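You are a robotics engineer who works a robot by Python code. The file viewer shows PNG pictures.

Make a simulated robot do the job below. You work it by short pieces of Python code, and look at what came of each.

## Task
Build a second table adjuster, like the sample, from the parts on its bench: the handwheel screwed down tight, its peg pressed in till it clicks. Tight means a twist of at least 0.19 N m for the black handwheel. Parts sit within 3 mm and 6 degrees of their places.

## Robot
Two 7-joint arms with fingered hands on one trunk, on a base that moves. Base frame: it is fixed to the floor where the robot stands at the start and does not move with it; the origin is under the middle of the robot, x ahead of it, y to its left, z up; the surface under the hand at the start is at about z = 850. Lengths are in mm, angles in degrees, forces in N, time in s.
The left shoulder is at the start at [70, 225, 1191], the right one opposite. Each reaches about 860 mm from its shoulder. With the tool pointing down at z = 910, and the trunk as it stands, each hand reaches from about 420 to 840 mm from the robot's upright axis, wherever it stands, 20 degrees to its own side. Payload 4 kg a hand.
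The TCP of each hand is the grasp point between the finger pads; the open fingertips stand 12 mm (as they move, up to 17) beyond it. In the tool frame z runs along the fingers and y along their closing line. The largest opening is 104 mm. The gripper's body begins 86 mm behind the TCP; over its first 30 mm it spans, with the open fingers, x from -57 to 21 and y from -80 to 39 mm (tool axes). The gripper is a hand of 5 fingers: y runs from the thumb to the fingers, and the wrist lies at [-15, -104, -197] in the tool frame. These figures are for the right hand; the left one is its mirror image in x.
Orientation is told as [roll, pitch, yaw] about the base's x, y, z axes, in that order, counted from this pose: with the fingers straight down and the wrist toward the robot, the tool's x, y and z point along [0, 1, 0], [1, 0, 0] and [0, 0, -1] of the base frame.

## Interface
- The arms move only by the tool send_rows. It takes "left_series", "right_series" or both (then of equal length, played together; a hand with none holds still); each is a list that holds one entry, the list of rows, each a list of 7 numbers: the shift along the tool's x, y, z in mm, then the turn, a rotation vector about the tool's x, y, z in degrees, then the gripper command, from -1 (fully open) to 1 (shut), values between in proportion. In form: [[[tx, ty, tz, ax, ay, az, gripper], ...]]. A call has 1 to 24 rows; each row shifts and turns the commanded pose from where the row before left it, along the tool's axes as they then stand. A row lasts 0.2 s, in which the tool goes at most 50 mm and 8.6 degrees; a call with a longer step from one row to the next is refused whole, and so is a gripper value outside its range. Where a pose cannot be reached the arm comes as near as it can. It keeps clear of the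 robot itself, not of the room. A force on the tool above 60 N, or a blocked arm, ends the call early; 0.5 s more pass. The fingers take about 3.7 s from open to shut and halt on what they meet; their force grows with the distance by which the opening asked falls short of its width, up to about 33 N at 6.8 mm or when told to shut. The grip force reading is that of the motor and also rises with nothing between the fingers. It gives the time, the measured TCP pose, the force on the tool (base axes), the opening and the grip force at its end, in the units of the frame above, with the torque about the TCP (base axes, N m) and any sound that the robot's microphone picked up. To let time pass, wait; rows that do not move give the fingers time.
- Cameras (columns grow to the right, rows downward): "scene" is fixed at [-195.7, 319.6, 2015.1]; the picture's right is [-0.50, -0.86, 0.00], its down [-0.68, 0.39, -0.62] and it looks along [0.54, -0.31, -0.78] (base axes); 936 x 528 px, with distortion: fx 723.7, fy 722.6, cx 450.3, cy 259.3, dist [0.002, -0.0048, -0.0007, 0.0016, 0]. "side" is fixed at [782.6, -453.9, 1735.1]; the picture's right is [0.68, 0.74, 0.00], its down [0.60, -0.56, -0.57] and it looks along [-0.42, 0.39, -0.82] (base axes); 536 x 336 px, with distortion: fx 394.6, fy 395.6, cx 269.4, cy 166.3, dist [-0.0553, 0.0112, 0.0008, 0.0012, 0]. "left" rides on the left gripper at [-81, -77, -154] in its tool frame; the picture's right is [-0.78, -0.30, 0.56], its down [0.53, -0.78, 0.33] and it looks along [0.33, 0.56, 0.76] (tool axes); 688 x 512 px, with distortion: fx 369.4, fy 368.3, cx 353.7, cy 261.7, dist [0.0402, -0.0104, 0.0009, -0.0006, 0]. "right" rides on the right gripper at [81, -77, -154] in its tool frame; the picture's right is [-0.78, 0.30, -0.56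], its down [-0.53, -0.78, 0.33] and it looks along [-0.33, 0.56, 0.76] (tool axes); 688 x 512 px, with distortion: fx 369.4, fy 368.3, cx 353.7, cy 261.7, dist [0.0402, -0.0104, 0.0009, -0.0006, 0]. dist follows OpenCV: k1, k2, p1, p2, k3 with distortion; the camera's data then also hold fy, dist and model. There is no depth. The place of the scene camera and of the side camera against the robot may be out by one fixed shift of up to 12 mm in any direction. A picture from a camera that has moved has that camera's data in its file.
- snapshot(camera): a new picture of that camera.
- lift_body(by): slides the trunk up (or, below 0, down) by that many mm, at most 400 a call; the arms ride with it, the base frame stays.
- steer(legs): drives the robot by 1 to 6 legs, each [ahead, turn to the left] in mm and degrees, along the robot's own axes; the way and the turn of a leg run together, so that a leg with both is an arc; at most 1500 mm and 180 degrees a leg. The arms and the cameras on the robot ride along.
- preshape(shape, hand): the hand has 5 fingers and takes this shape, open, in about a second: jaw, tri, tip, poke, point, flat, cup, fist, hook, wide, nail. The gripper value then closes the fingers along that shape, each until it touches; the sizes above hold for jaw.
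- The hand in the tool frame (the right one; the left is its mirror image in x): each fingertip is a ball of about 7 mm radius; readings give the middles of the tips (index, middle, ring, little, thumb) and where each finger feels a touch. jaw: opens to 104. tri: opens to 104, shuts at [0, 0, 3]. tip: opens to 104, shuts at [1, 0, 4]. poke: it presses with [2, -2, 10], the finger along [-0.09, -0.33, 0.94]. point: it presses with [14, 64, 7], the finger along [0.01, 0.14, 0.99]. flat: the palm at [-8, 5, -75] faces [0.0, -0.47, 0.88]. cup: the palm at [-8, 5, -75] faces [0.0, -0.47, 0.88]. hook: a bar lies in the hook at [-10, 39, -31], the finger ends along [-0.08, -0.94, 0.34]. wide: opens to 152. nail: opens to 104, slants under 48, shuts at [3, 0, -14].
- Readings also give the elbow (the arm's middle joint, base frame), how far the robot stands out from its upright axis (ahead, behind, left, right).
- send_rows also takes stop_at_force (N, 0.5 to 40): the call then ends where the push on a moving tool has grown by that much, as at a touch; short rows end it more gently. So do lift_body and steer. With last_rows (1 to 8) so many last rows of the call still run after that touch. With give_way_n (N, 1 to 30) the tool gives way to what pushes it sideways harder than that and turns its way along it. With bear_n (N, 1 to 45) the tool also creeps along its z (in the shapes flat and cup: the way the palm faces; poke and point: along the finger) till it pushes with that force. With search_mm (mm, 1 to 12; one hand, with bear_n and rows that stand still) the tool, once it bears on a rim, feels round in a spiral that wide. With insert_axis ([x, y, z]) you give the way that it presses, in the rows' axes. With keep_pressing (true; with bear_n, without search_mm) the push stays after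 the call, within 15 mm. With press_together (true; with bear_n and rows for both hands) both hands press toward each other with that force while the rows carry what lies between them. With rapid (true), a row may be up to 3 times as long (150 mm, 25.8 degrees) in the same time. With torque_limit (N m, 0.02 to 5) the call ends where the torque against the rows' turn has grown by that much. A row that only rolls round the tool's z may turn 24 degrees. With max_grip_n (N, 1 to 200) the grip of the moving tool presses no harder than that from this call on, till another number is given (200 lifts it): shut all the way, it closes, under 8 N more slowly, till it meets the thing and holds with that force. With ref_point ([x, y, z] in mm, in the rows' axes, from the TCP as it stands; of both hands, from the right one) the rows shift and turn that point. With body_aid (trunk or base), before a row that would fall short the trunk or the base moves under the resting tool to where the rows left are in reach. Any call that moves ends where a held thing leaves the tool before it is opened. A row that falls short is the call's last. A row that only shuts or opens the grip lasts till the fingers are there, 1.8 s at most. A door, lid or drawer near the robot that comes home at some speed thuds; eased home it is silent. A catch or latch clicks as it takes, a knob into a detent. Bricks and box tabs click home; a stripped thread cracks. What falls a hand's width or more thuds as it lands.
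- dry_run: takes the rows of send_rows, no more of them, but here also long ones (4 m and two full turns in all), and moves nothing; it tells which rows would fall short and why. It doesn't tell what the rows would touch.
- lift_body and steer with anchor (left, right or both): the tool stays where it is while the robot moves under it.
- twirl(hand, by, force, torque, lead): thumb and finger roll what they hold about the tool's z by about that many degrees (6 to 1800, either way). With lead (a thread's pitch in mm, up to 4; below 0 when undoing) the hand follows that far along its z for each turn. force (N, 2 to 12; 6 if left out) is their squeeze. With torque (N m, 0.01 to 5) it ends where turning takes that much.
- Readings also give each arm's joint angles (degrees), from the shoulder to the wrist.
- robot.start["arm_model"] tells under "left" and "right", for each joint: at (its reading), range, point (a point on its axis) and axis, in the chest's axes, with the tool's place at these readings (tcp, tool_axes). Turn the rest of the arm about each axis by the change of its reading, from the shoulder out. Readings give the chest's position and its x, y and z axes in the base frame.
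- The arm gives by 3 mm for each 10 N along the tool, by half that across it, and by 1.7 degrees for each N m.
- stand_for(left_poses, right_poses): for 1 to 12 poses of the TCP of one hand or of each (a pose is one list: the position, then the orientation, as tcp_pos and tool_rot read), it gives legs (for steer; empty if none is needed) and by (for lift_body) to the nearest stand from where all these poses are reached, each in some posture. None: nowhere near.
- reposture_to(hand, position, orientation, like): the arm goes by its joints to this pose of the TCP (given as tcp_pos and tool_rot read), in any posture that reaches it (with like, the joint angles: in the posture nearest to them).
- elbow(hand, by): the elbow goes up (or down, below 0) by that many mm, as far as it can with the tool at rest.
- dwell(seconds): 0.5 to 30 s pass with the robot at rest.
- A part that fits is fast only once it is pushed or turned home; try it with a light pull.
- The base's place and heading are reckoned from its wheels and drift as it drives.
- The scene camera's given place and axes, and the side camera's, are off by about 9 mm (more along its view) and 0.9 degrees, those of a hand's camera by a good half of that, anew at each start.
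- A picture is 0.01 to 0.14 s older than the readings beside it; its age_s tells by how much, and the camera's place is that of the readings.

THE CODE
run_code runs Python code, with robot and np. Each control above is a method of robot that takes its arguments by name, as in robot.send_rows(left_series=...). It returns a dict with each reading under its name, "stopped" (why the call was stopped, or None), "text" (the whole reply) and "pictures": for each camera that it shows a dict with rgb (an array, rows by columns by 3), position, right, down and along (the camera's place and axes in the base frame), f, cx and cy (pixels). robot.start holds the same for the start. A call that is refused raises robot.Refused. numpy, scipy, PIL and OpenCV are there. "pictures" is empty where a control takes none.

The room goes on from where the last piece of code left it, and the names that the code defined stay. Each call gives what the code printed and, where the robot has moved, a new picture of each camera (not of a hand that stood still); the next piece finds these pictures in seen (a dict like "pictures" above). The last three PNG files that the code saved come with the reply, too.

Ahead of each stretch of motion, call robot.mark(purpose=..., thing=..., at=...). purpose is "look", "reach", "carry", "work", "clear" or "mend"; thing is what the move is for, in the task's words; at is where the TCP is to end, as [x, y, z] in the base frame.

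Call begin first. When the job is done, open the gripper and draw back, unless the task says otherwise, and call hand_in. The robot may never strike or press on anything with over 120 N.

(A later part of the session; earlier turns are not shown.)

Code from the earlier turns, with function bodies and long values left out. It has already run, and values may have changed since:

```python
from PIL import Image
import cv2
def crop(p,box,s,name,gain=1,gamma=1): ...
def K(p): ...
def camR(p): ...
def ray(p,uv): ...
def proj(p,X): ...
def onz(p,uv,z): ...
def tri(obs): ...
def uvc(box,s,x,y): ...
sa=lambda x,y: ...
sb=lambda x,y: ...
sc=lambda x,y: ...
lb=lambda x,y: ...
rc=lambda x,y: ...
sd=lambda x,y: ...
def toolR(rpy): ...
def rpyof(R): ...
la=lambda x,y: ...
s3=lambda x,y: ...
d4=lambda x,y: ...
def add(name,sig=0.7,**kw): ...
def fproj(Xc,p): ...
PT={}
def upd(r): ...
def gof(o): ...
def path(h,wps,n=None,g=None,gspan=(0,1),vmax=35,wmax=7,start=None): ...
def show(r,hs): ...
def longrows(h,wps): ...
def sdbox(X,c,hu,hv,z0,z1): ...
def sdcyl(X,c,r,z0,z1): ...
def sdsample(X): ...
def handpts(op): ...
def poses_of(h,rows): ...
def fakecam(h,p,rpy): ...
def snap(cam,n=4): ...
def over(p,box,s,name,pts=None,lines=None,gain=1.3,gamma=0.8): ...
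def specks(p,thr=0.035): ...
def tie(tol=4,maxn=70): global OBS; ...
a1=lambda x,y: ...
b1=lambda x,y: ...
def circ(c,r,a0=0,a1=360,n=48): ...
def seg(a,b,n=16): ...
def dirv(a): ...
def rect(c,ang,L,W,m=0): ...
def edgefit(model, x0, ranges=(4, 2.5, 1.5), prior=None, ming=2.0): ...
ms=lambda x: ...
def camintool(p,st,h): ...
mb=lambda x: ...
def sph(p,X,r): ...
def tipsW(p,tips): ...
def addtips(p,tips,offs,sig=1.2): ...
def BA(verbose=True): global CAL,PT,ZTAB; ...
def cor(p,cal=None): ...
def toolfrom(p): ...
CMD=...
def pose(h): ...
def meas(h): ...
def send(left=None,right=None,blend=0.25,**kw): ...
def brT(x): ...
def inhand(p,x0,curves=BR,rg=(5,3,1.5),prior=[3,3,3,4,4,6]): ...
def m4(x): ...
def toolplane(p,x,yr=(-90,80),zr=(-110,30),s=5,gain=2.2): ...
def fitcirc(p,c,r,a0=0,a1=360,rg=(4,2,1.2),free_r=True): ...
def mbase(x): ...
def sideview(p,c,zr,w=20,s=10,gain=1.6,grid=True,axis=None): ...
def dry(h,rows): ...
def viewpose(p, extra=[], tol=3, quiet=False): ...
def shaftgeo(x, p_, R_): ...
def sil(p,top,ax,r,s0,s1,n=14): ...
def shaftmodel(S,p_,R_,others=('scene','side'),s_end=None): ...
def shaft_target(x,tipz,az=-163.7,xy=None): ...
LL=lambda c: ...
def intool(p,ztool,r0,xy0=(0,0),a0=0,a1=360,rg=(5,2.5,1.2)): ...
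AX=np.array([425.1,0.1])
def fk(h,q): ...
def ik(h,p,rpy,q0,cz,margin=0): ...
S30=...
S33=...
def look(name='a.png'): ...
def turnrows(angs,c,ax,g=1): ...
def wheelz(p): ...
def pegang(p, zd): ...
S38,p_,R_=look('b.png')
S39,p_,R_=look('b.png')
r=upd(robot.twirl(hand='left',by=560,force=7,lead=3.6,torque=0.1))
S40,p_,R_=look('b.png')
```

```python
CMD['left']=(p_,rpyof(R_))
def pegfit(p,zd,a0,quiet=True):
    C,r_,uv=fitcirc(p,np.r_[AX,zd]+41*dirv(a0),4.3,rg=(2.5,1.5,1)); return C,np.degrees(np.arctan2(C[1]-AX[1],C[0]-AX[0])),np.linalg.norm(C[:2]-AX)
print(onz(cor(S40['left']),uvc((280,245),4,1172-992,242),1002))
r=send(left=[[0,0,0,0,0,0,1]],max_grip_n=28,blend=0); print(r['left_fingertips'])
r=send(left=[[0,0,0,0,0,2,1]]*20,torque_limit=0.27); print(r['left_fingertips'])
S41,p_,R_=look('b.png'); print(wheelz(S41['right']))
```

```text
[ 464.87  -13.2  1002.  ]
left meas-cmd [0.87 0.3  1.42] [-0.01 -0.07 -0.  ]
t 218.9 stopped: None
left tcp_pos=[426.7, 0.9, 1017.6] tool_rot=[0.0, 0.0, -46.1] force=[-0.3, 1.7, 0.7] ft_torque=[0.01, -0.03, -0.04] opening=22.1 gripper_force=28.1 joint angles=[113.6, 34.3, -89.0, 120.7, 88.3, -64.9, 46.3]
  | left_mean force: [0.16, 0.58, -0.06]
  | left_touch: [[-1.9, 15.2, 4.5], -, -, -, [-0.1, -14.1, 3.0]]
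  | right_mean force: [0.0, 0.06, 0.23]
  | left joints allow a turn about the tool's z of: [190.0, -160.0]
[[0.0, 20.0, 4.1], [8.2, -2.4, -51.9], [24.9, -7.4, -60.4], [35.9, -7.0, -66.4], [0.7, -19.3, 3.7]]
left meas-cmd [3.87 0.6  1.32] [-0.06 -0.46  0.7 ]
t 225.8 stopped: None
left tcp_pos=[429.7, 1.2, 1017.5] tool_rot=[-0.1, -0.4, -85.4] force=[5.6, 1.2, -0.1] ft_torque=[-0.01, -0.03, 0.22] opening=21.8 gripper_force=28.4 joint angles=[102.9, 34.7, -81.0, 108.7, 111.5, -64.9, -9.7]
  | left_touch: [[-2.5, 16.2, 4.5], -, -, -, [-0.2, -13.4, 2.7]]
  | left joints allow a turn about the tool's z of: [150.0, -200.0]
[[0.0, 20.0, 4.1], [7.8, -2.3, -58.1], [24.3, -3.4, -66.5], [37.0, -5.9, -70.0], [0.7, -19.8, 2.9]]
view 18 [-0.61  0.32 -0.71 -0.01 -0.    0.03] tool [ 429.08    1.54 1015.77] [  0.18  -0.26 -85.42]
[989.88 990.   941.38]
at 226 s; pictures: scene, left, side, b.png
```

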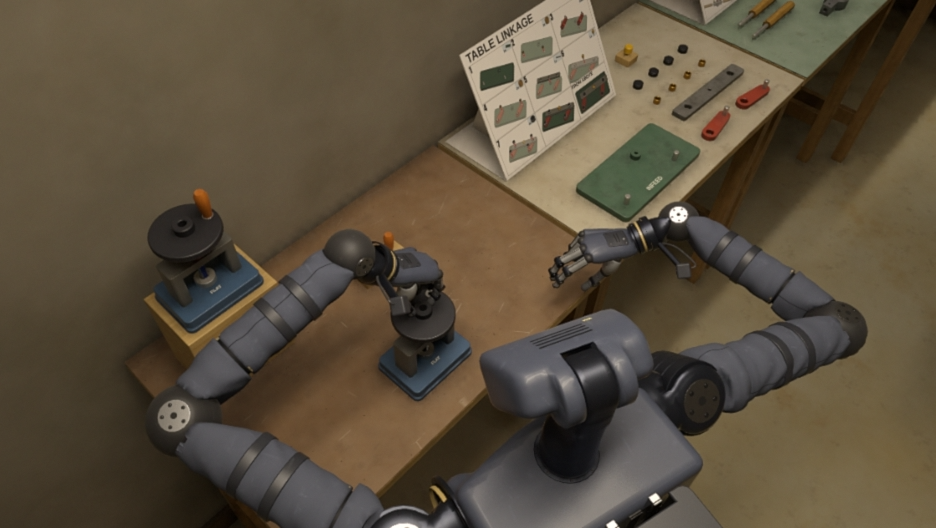

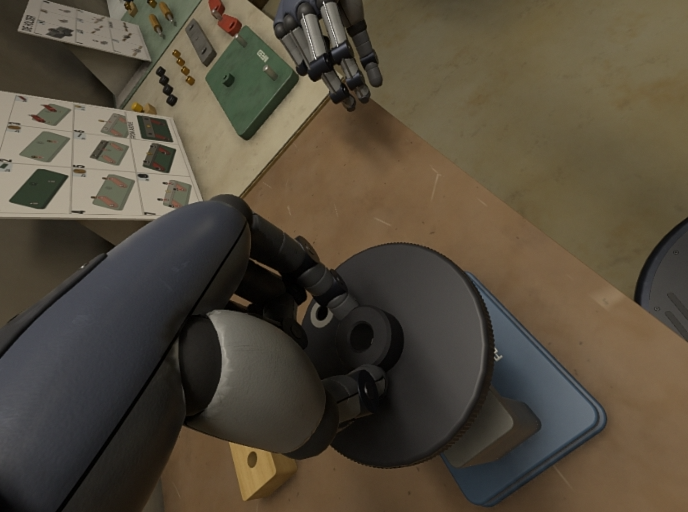

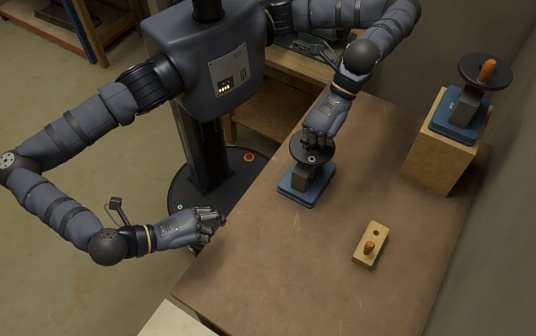

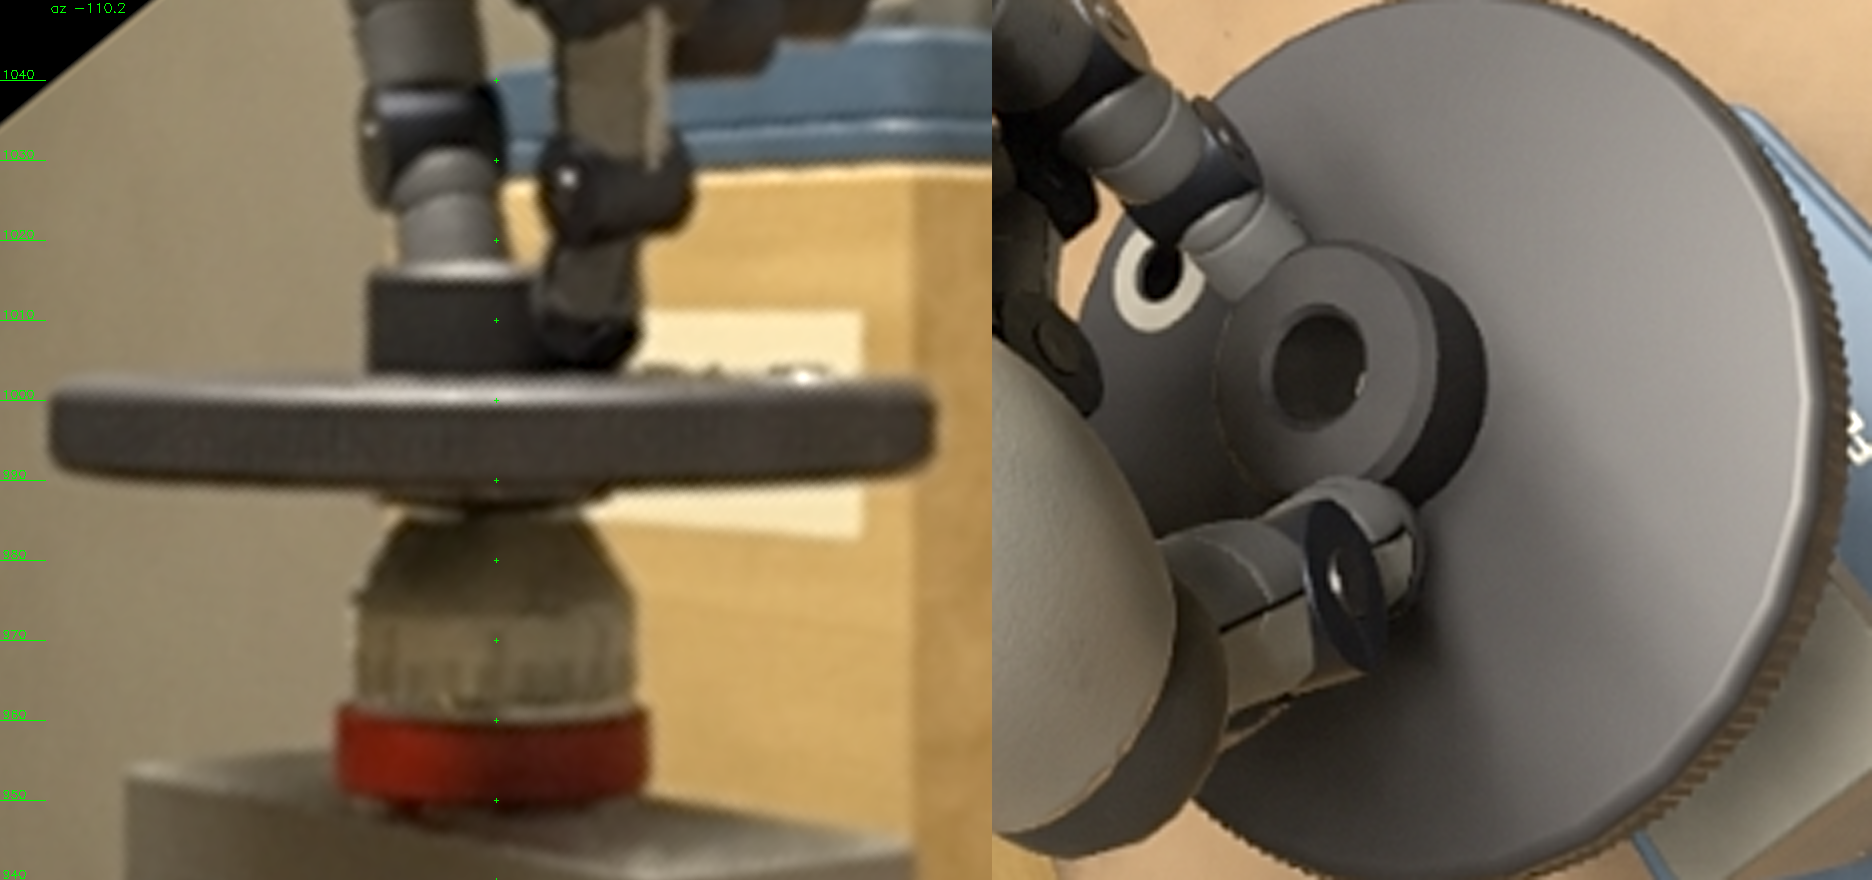

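```python
print(pegfit(S40['left'],1002,-18.5),pegfit(S41['left'],1002,-50))
r=send(left=[[0,0,0,0,0,2,1]]*7,torque_limit=0.1); print(r['left_fingertips'])
S42,p_,R_=look('b.png'); print(wheelz(S42['right']))
Image.fromarray(np.hstack([sideview(S['right'],[620.8,296,1150],(1130,1250),62,7,gain=2) for S in(S33,S30)])).save('c.png')
```

```text
fit [465.02 -13.19   4.56] mad 0.09 n 51
fit [453.82 -30.6    4.52] mad 0.06 n 50
(array([ 465.02,  -13.19, 1002.  ]), np.float64(-18.42136060381753), np.float64(42.072012718119595)) (array([ 453.82,  -30.6 , 1002.  ]), np.float64(-46.9118660425429), np.float64(42.042831908464485))
left meas-cmd [ 2.1  -0.15  0.69] [ 0.24 -0.23  0.62]
t 227.7 stopped: None
left tcp_pos=[428.9, 0.6, 1017.2] tool_rot=[0.2, -0.3, -99.3] force=[5.0, -1.2, 0.4] ft_torque=[-0.01, -0.03, 0.22] opening=21.8 gripper_force=28.0 joint angles=[99.3, 31.9, -77.4, 102.9, 117.9, -71.2, -26.4]
  | left_touch: [[-2.9, 16.1, 4.2], -, -, -, [-1.1, -13.7, 2.3]]
  | left joints allow a turn about the tool's z of: [140.0, -210.0]
[[0.0, 20.0, 4.1], [7.8, -2.3, -58.1], [24.3, -3.4, -66.5], [37.0, -5.9, -70.0], [-0.8, -18.8, 2.1]]
view 11 [ 0.3   0.16  0.41 -0.15  0.04 -0.07] tool [ 429.65    0.96 1016.19] [  0.26  -0.19 -99.26]
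[989.88 990.25 941.5 ]
at 228 s; pictures: scene, left, side, b.png, c.png
```

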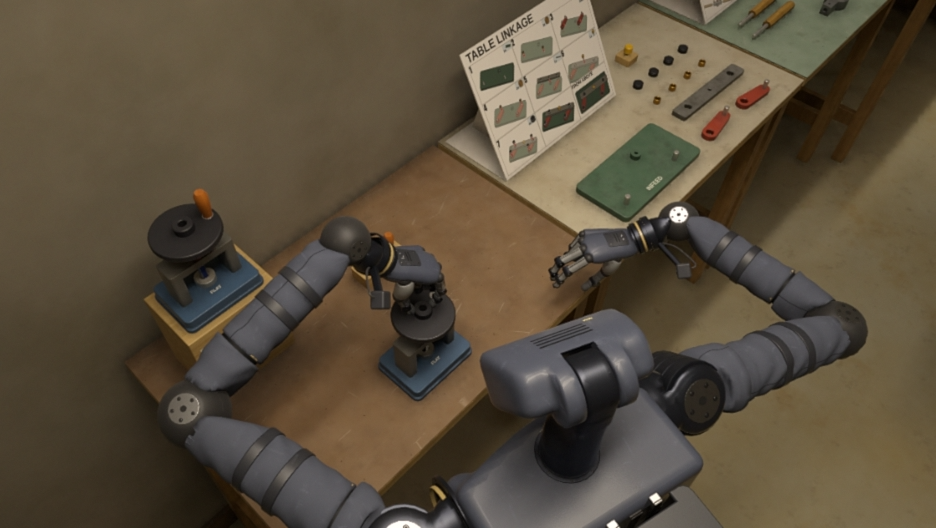

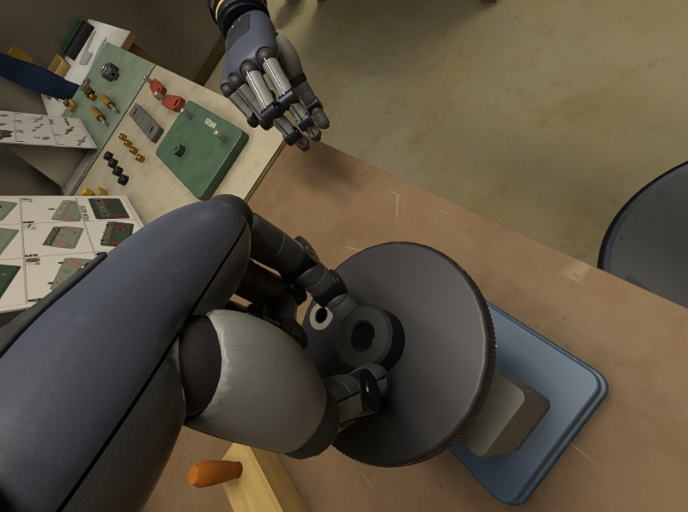

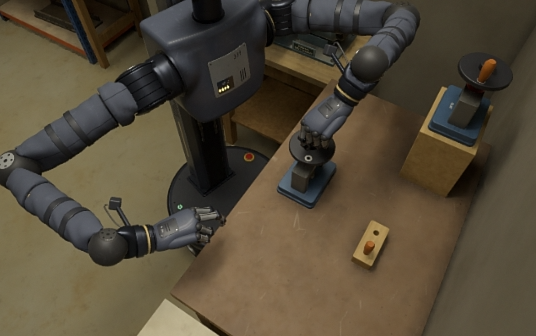

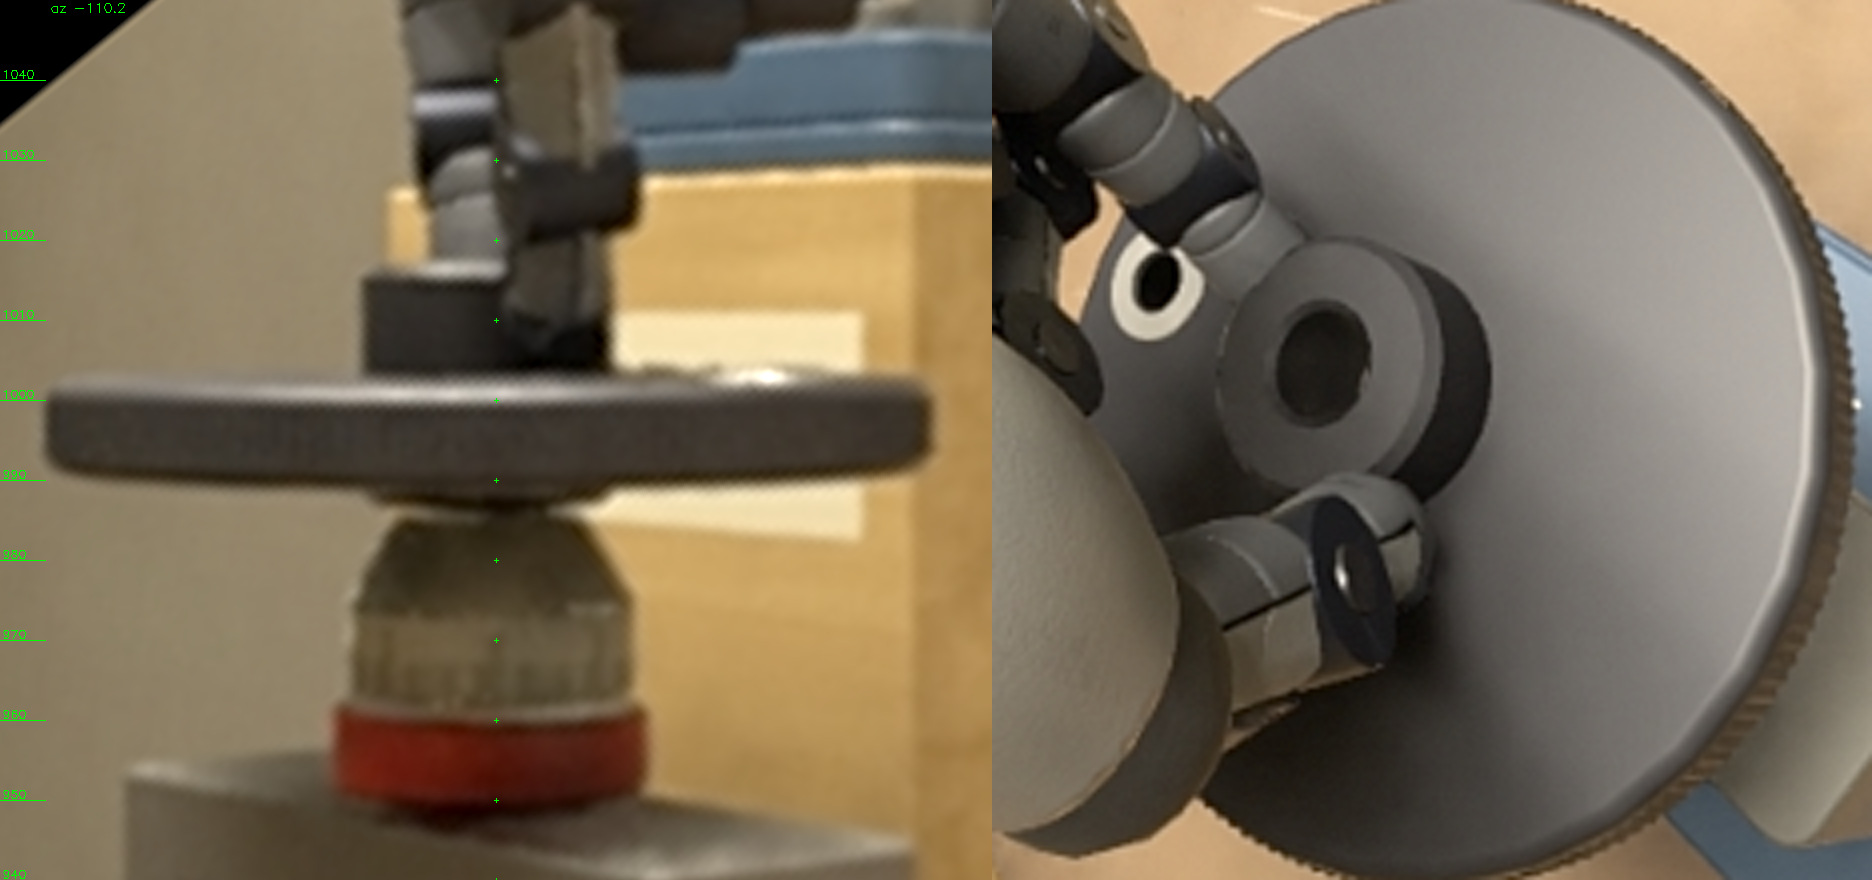

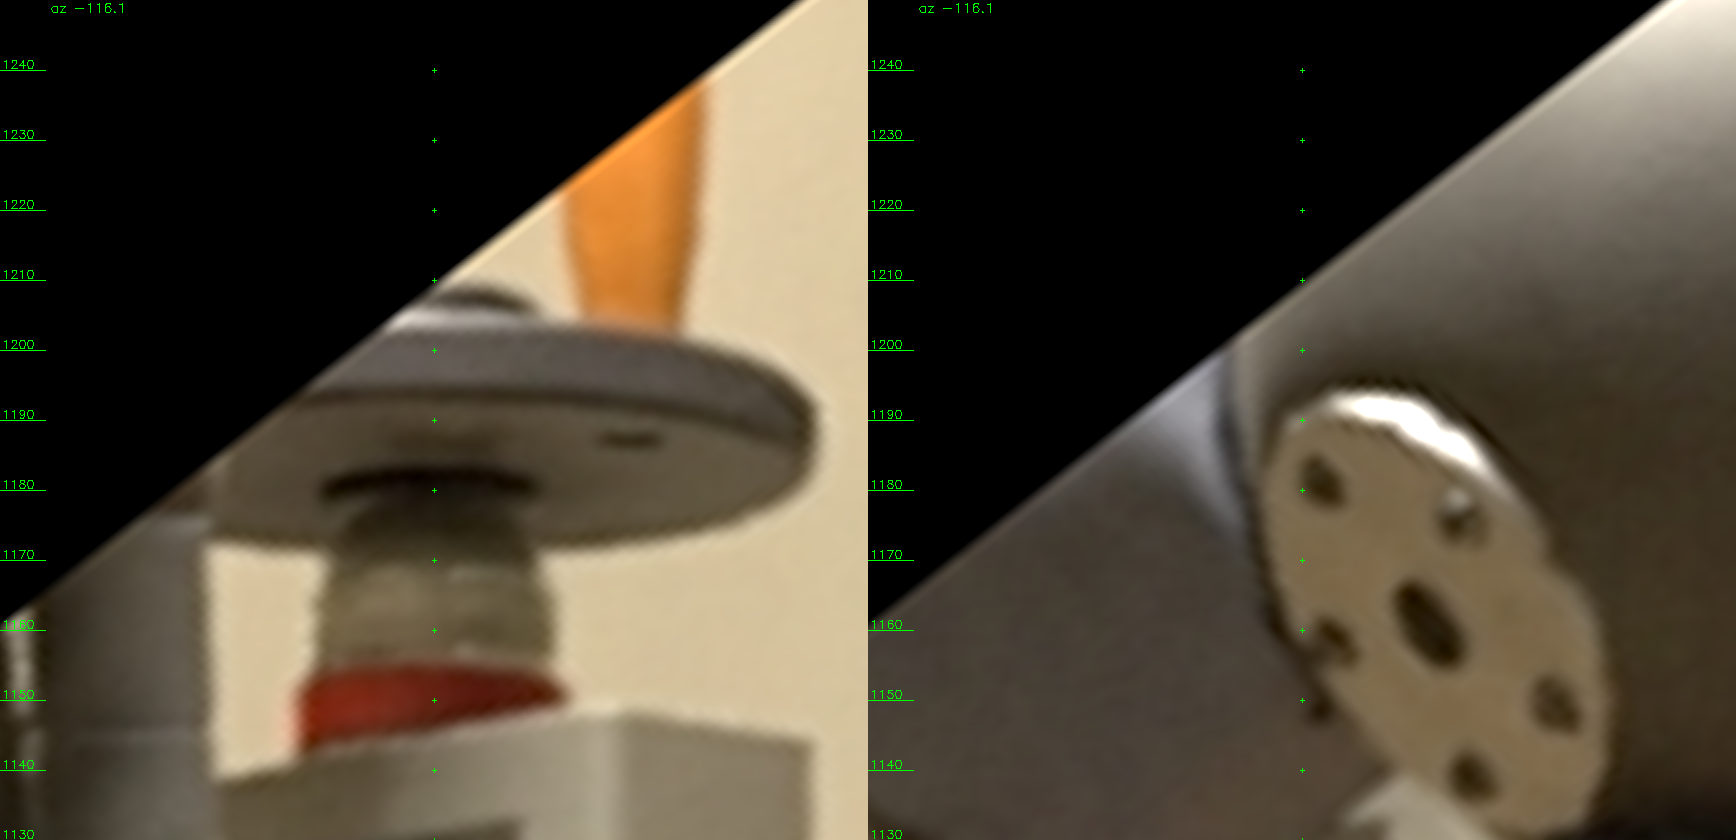

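```python
S42.update({c:snap(c,6) for c in['scene','side','right']})
print(pegfit(S42['left'],1002,-58))
for S in(S30,S42):
    edgefit(lambda x:[(S['scene'],c) for c in [rect([x[0],x[1],876.4],x[2],143,103,12)[i] for i in(1,3)]],[*AX,106.3],ranges=(2,1.2),ming=1)
Image.fromarray(np.hstack([sideview(S['right'],PT['sh2'],(860,1020),30,7,gain=2) for S in(S39,S40,S41,S42)])).save('a.png')
Image.fromarray(np.hstack([crop(S['right'],(310,70,355,115),12,'b.png',1.5,.8) for S in(S39,S40,S42)])).save('b.png')
over(S42['left'],(400,280,640,512),4,'c.png',None,rect([*AX,876.4],106.3,143,103)+rect([*AX,948.4],106.3,115.6,41.6));
```

```text
fit [447.28 -35.57   4.58] mad 0.03 n 49
(array([ 447.28,  -35.57, 1002.  ]), np.float64(-58.11917164715092), np.float64(42.00356832740357))
fit [424.15   0.65 106.1 ] mad 0.02 n 32
fit [424.05   0.72 106.08] mad 0.02 n 32
at 228 s; pictures: a.png, b.png, c.png
```

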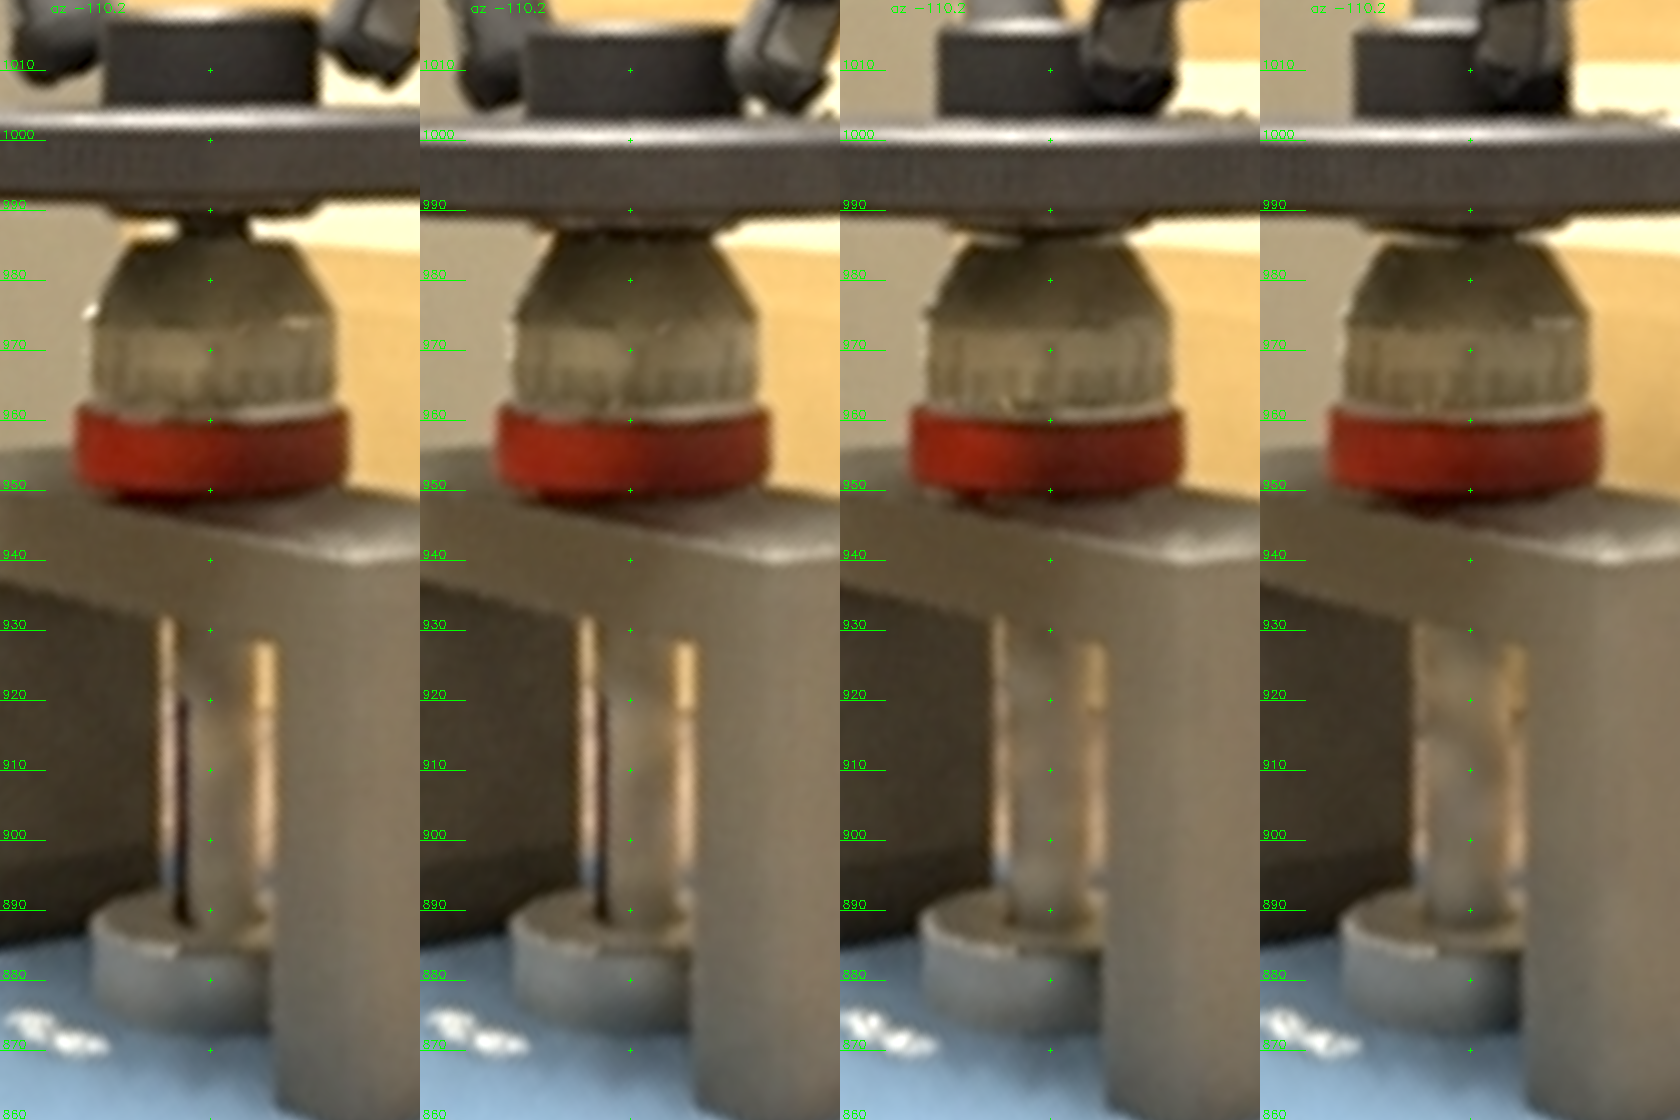

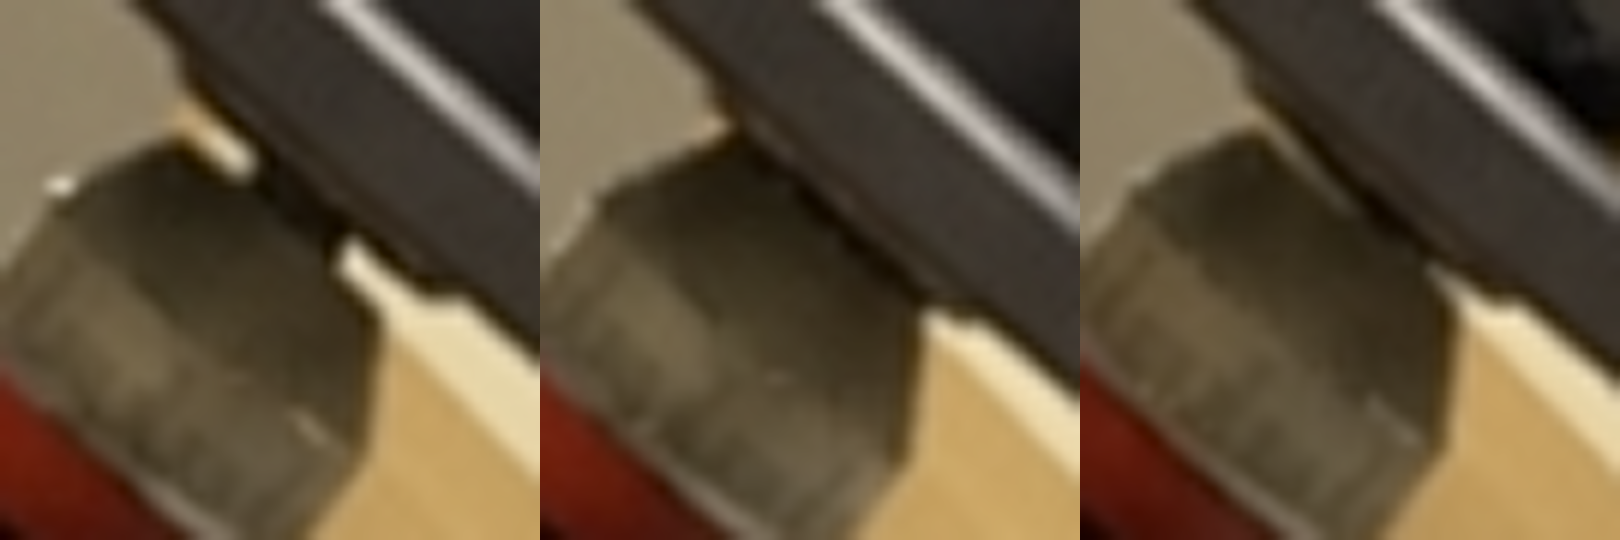

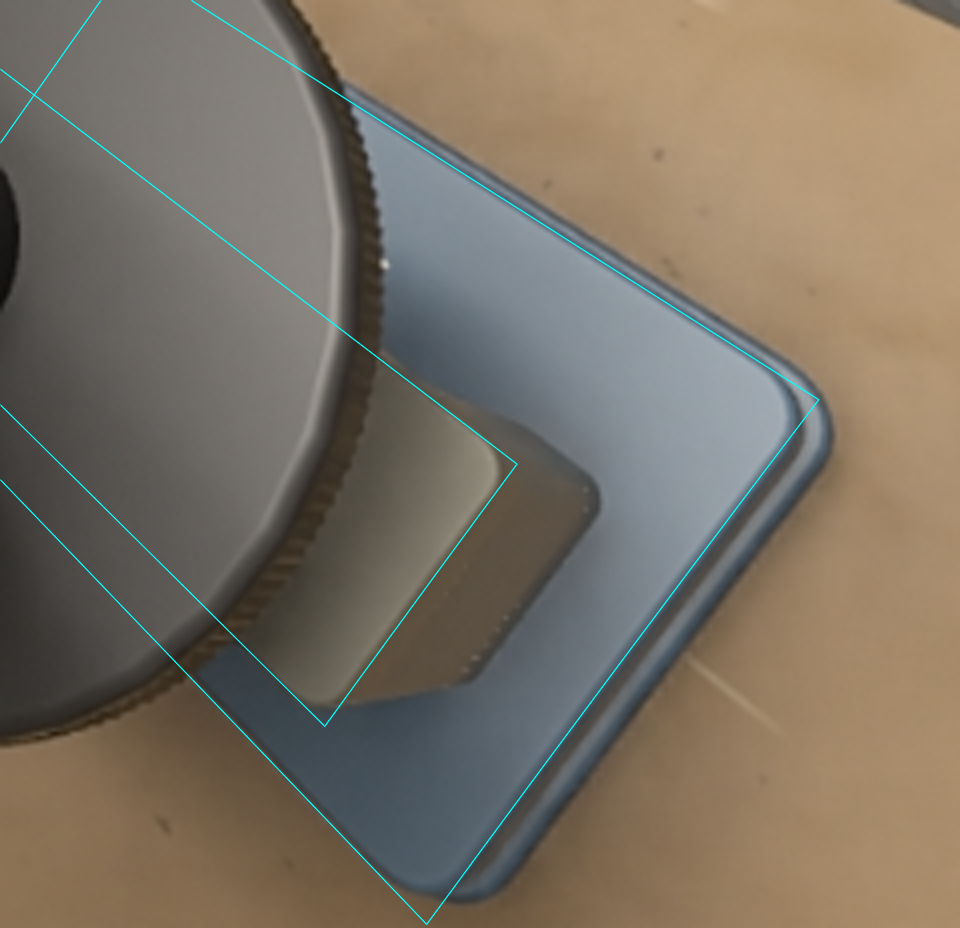

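```python
robot.mark(purpose='mend',thing='spindle',at=[426,0,1016])
r=send(left=[[0,0,0,0,0,-2,1]]*14,blend=0); print(r['left_fingertips'])
S43={c:snap(c,6) for c in['left','right']}; p_,R_=viewpose(S43['left'])
def pegfind(p,zd,lo,hi):
    q=cor(p); best=[]; A=np.arange(lo,hi,1.); g=p['f32'].mean(2).astype(np.float32)
    for a in A:
        v=[]
        for rr in(6.5,2.5):
            uv=fproj((circ(np.r_[AX,zd]+42*dirv(a),rr,n=24)-q['position'])@camR(q),q).astype(np.float32); v.append(cv2.remap(g,uv[None,:,0],uv[None,:,1],cv2.INTER_LINEAR).mean())
        best.append(v[0]-v[1])
    return pegfit(p,zd,A[np.argmax(best)])
print(pegfind(S43['left'],1002,-90,30),wheelz(S43['right']))
Image.fromarray(np.hstack([sideview(S['right'],PT['sh2'],(860,1020),30,7,gain=2) for S in(S33,S41,S42,S43)])).save('a.png')
```

```text
left meas-cmd [ 1.17 -0.21  0.02] [-0.06 -0.28 -0.43]
t 231.0 stopped: None
left tcp_pos=[428.5, 0.5, 1016.7] tool_rot=[-0.1, -0.4, -72.2] force=[5.8, 0.9, 0.1] ft_torque=[-0.05, 0.02, -0.18] opening=21.3 gripper_force=28.2 joint angles=[106.1, 35.9, -83.6, 113.5, 103.3, -61.9, 8.5]
  | left_touch: [[-2.5, 13.6, 3.3], -, -, -, [4.7, -15.8, 1.5]]
  | left joints allow a turn about the tool's z of: [170.0, -190.0]
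[[-1.6, 17.3, 2.6], [7.8, -2.3, -58.1], [24.3, -3.4, -66.5], [37.0, -5.9, -70.0], [5.8, -18.3, 1.8]]
view 21 [-0.02  0.55 -0.2   0.02  0.02 -0.05] tool [ 428.99    0.52 1015.84] [  0.01  -0.26 -72.17]
fit [444.65 -36.2    4.59] mad 0.32 n 36
(array([ 444.65,  -36.2 , 1002.  ]), np.float64(-61.694354993943755), np.float64(41.23445554243467)) [989.88 990.25 941.38]
at 231 s; pictures: scene, left, side, a.png
```

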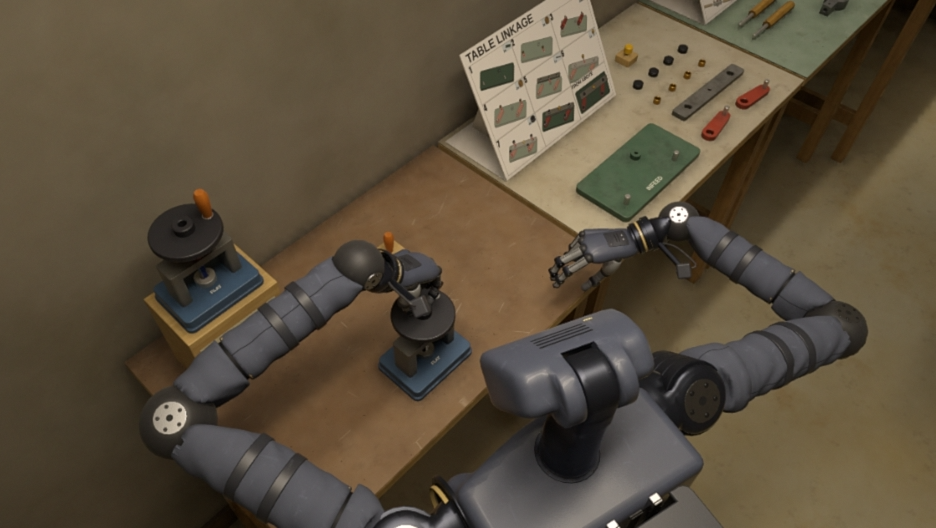

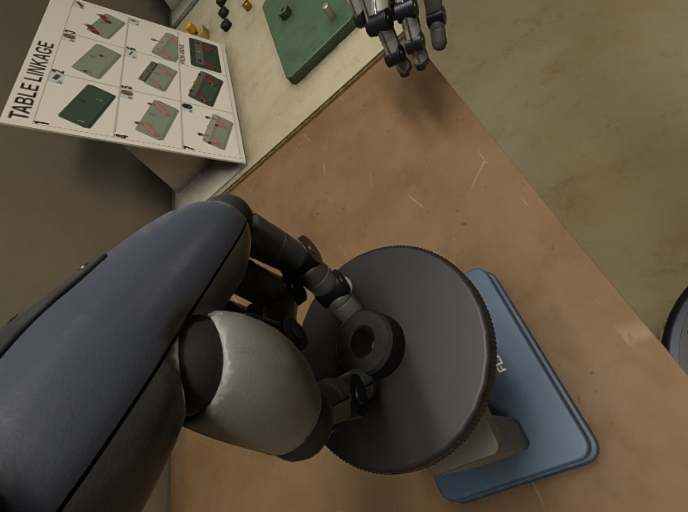

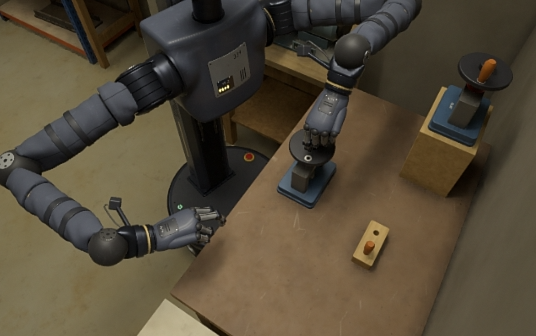

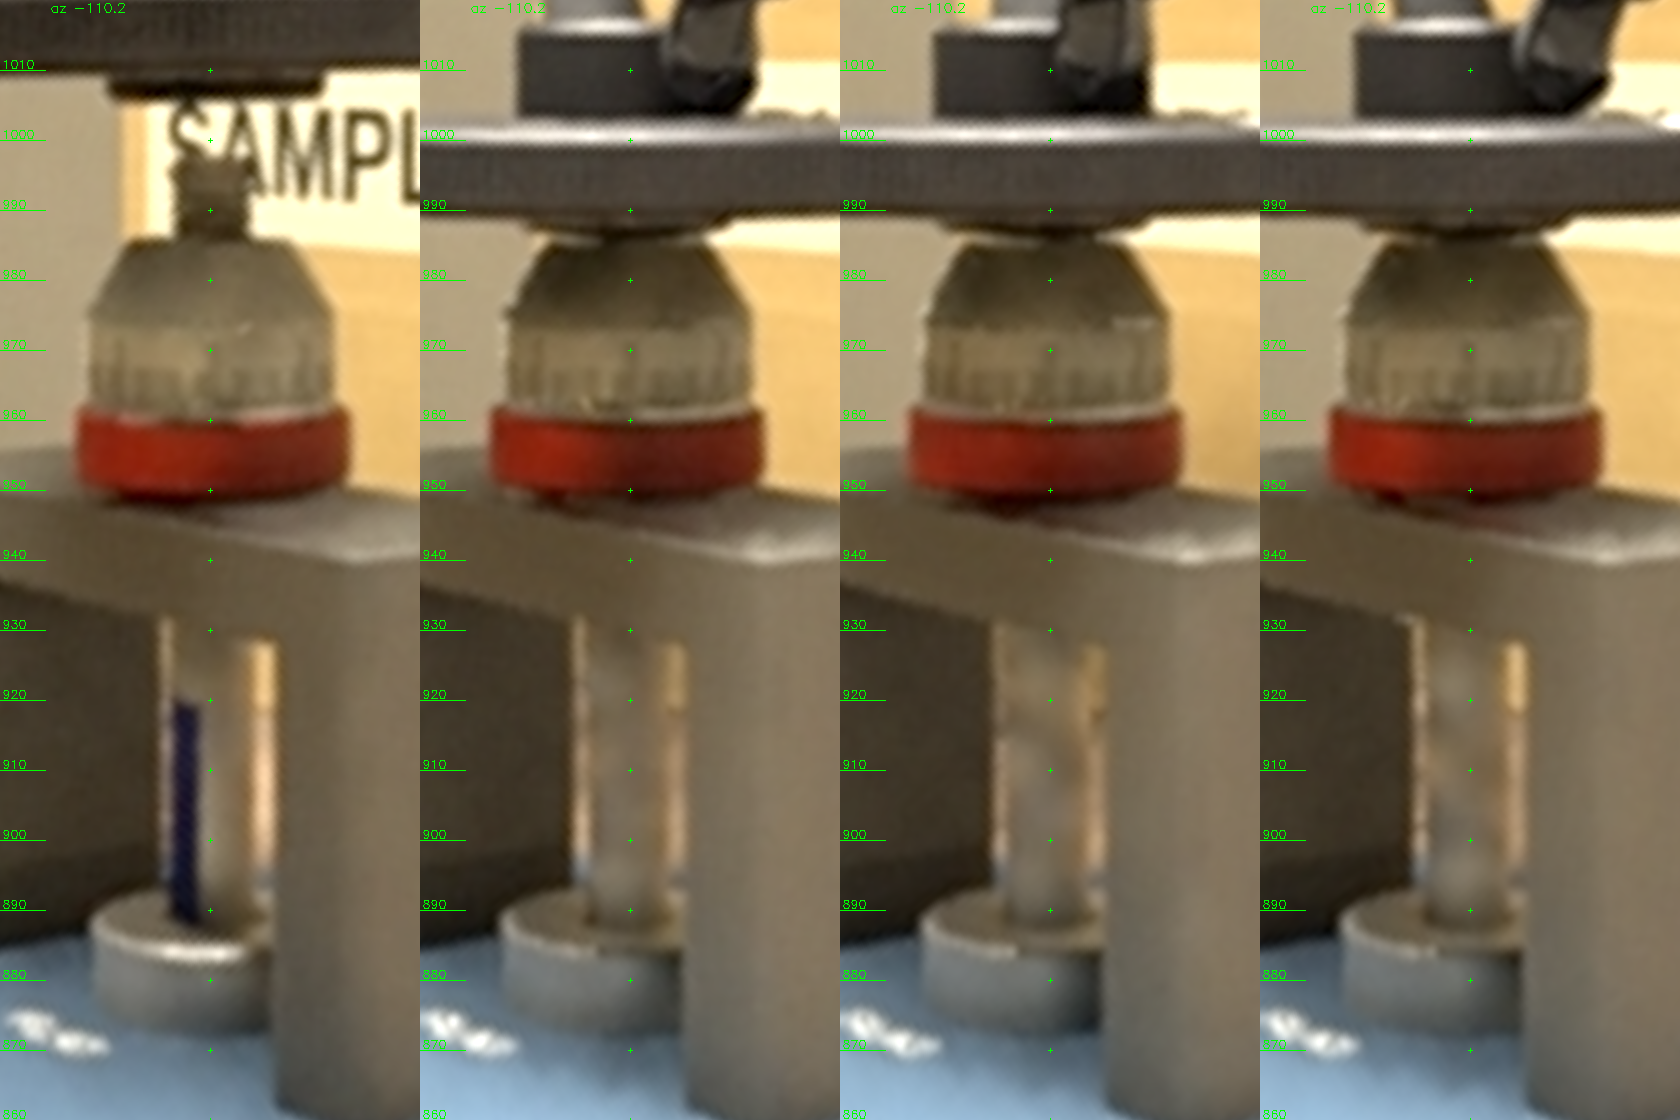

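```python
def pegside(p,lo=-120,hi=60):
    q=cor(p); A=np.arange(lo,hi,.25); g=cv2.GaussianBlur(p['f32'].mean(2).astype(np.float32),(0,0),.5); b=[]
    for a in A:
        uv=fproj((circ(np.r_[AX,1002]+42*dirv(a),6.5,n=24)-q['position'])@camR(q),q).astype(np.float32); b.append(cv2.remap(g,uv[None,:,0],uv[None,:,1],cv2.INTER_CUBIC).mean())
    return A[np.argmax(b)],round(float(max(b)))
S43['side']=snap('side'); print(pegside(S42['side']),pegside(S43['side']))
sh=R_.T@np.array([-1.1,0,0])
r=send(left=[[*sh,0,0,0,1]]*3+[[0,0,0,0,0,-1.5,1]]*8,blend=0); print(r['left_fingertips'])
S44={c:snap(c,6) for c in['left','right','side']}; p_,R_=viewpose(S44['left'])
print(pegside(S44['side']),wheelz(S44['right']))
Image.fromarray(np.hstack([sideview(S['right'],PT['sh2'],(860,1020),30,7,gain=2) for S in(S33,S41,S43,S44)])).save('a.png')
```

```text
(np.float64(-58.0), 117) (np.float64(-59.0), 126)
left meas-cmd [ 6.87  3.31 -0.39] [ 0.36 -0.09 -0.03]
t 233.5 stopped: None
left tcp_pos=[430.9, 4.0, 1016.3] tool_rot=[0.3, -0.2, -59.8] force=[11.2, 6.3, -0.3] ft_torque=[0.01, -0.06, 0.0] opening=20.4 gripper_force=27.9 joint angles=[110.7, 36.1, -87.1, 117.4, 96.0, -61.6, 26.1]
  | left_touch: [[-1.0, 15.2, 4.3], -, -, -, [-2.5, -14.4, 2.4]]
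  | left joints allow a turn about the tool's z of: [180.0, -170.0]
[[0.4, 17.6, 4.0], [7.8, -2.3, -58.1], [24.3, -3.4, -66.5], [37.0, -5.9, -70.0], [-2.3, -18.6, 3.4]]
view 24 [ 0.87  0.64 -0.45  0.05 -0.04  0.11] tool [ 430.12    3.96 1016.36] [  0.37  -0.07 -59.9 ]
(np.float64(-26.75), 89) [989.25 989.5  941.  ]
at 234 s; pictures: scene, left, side, a.png
```

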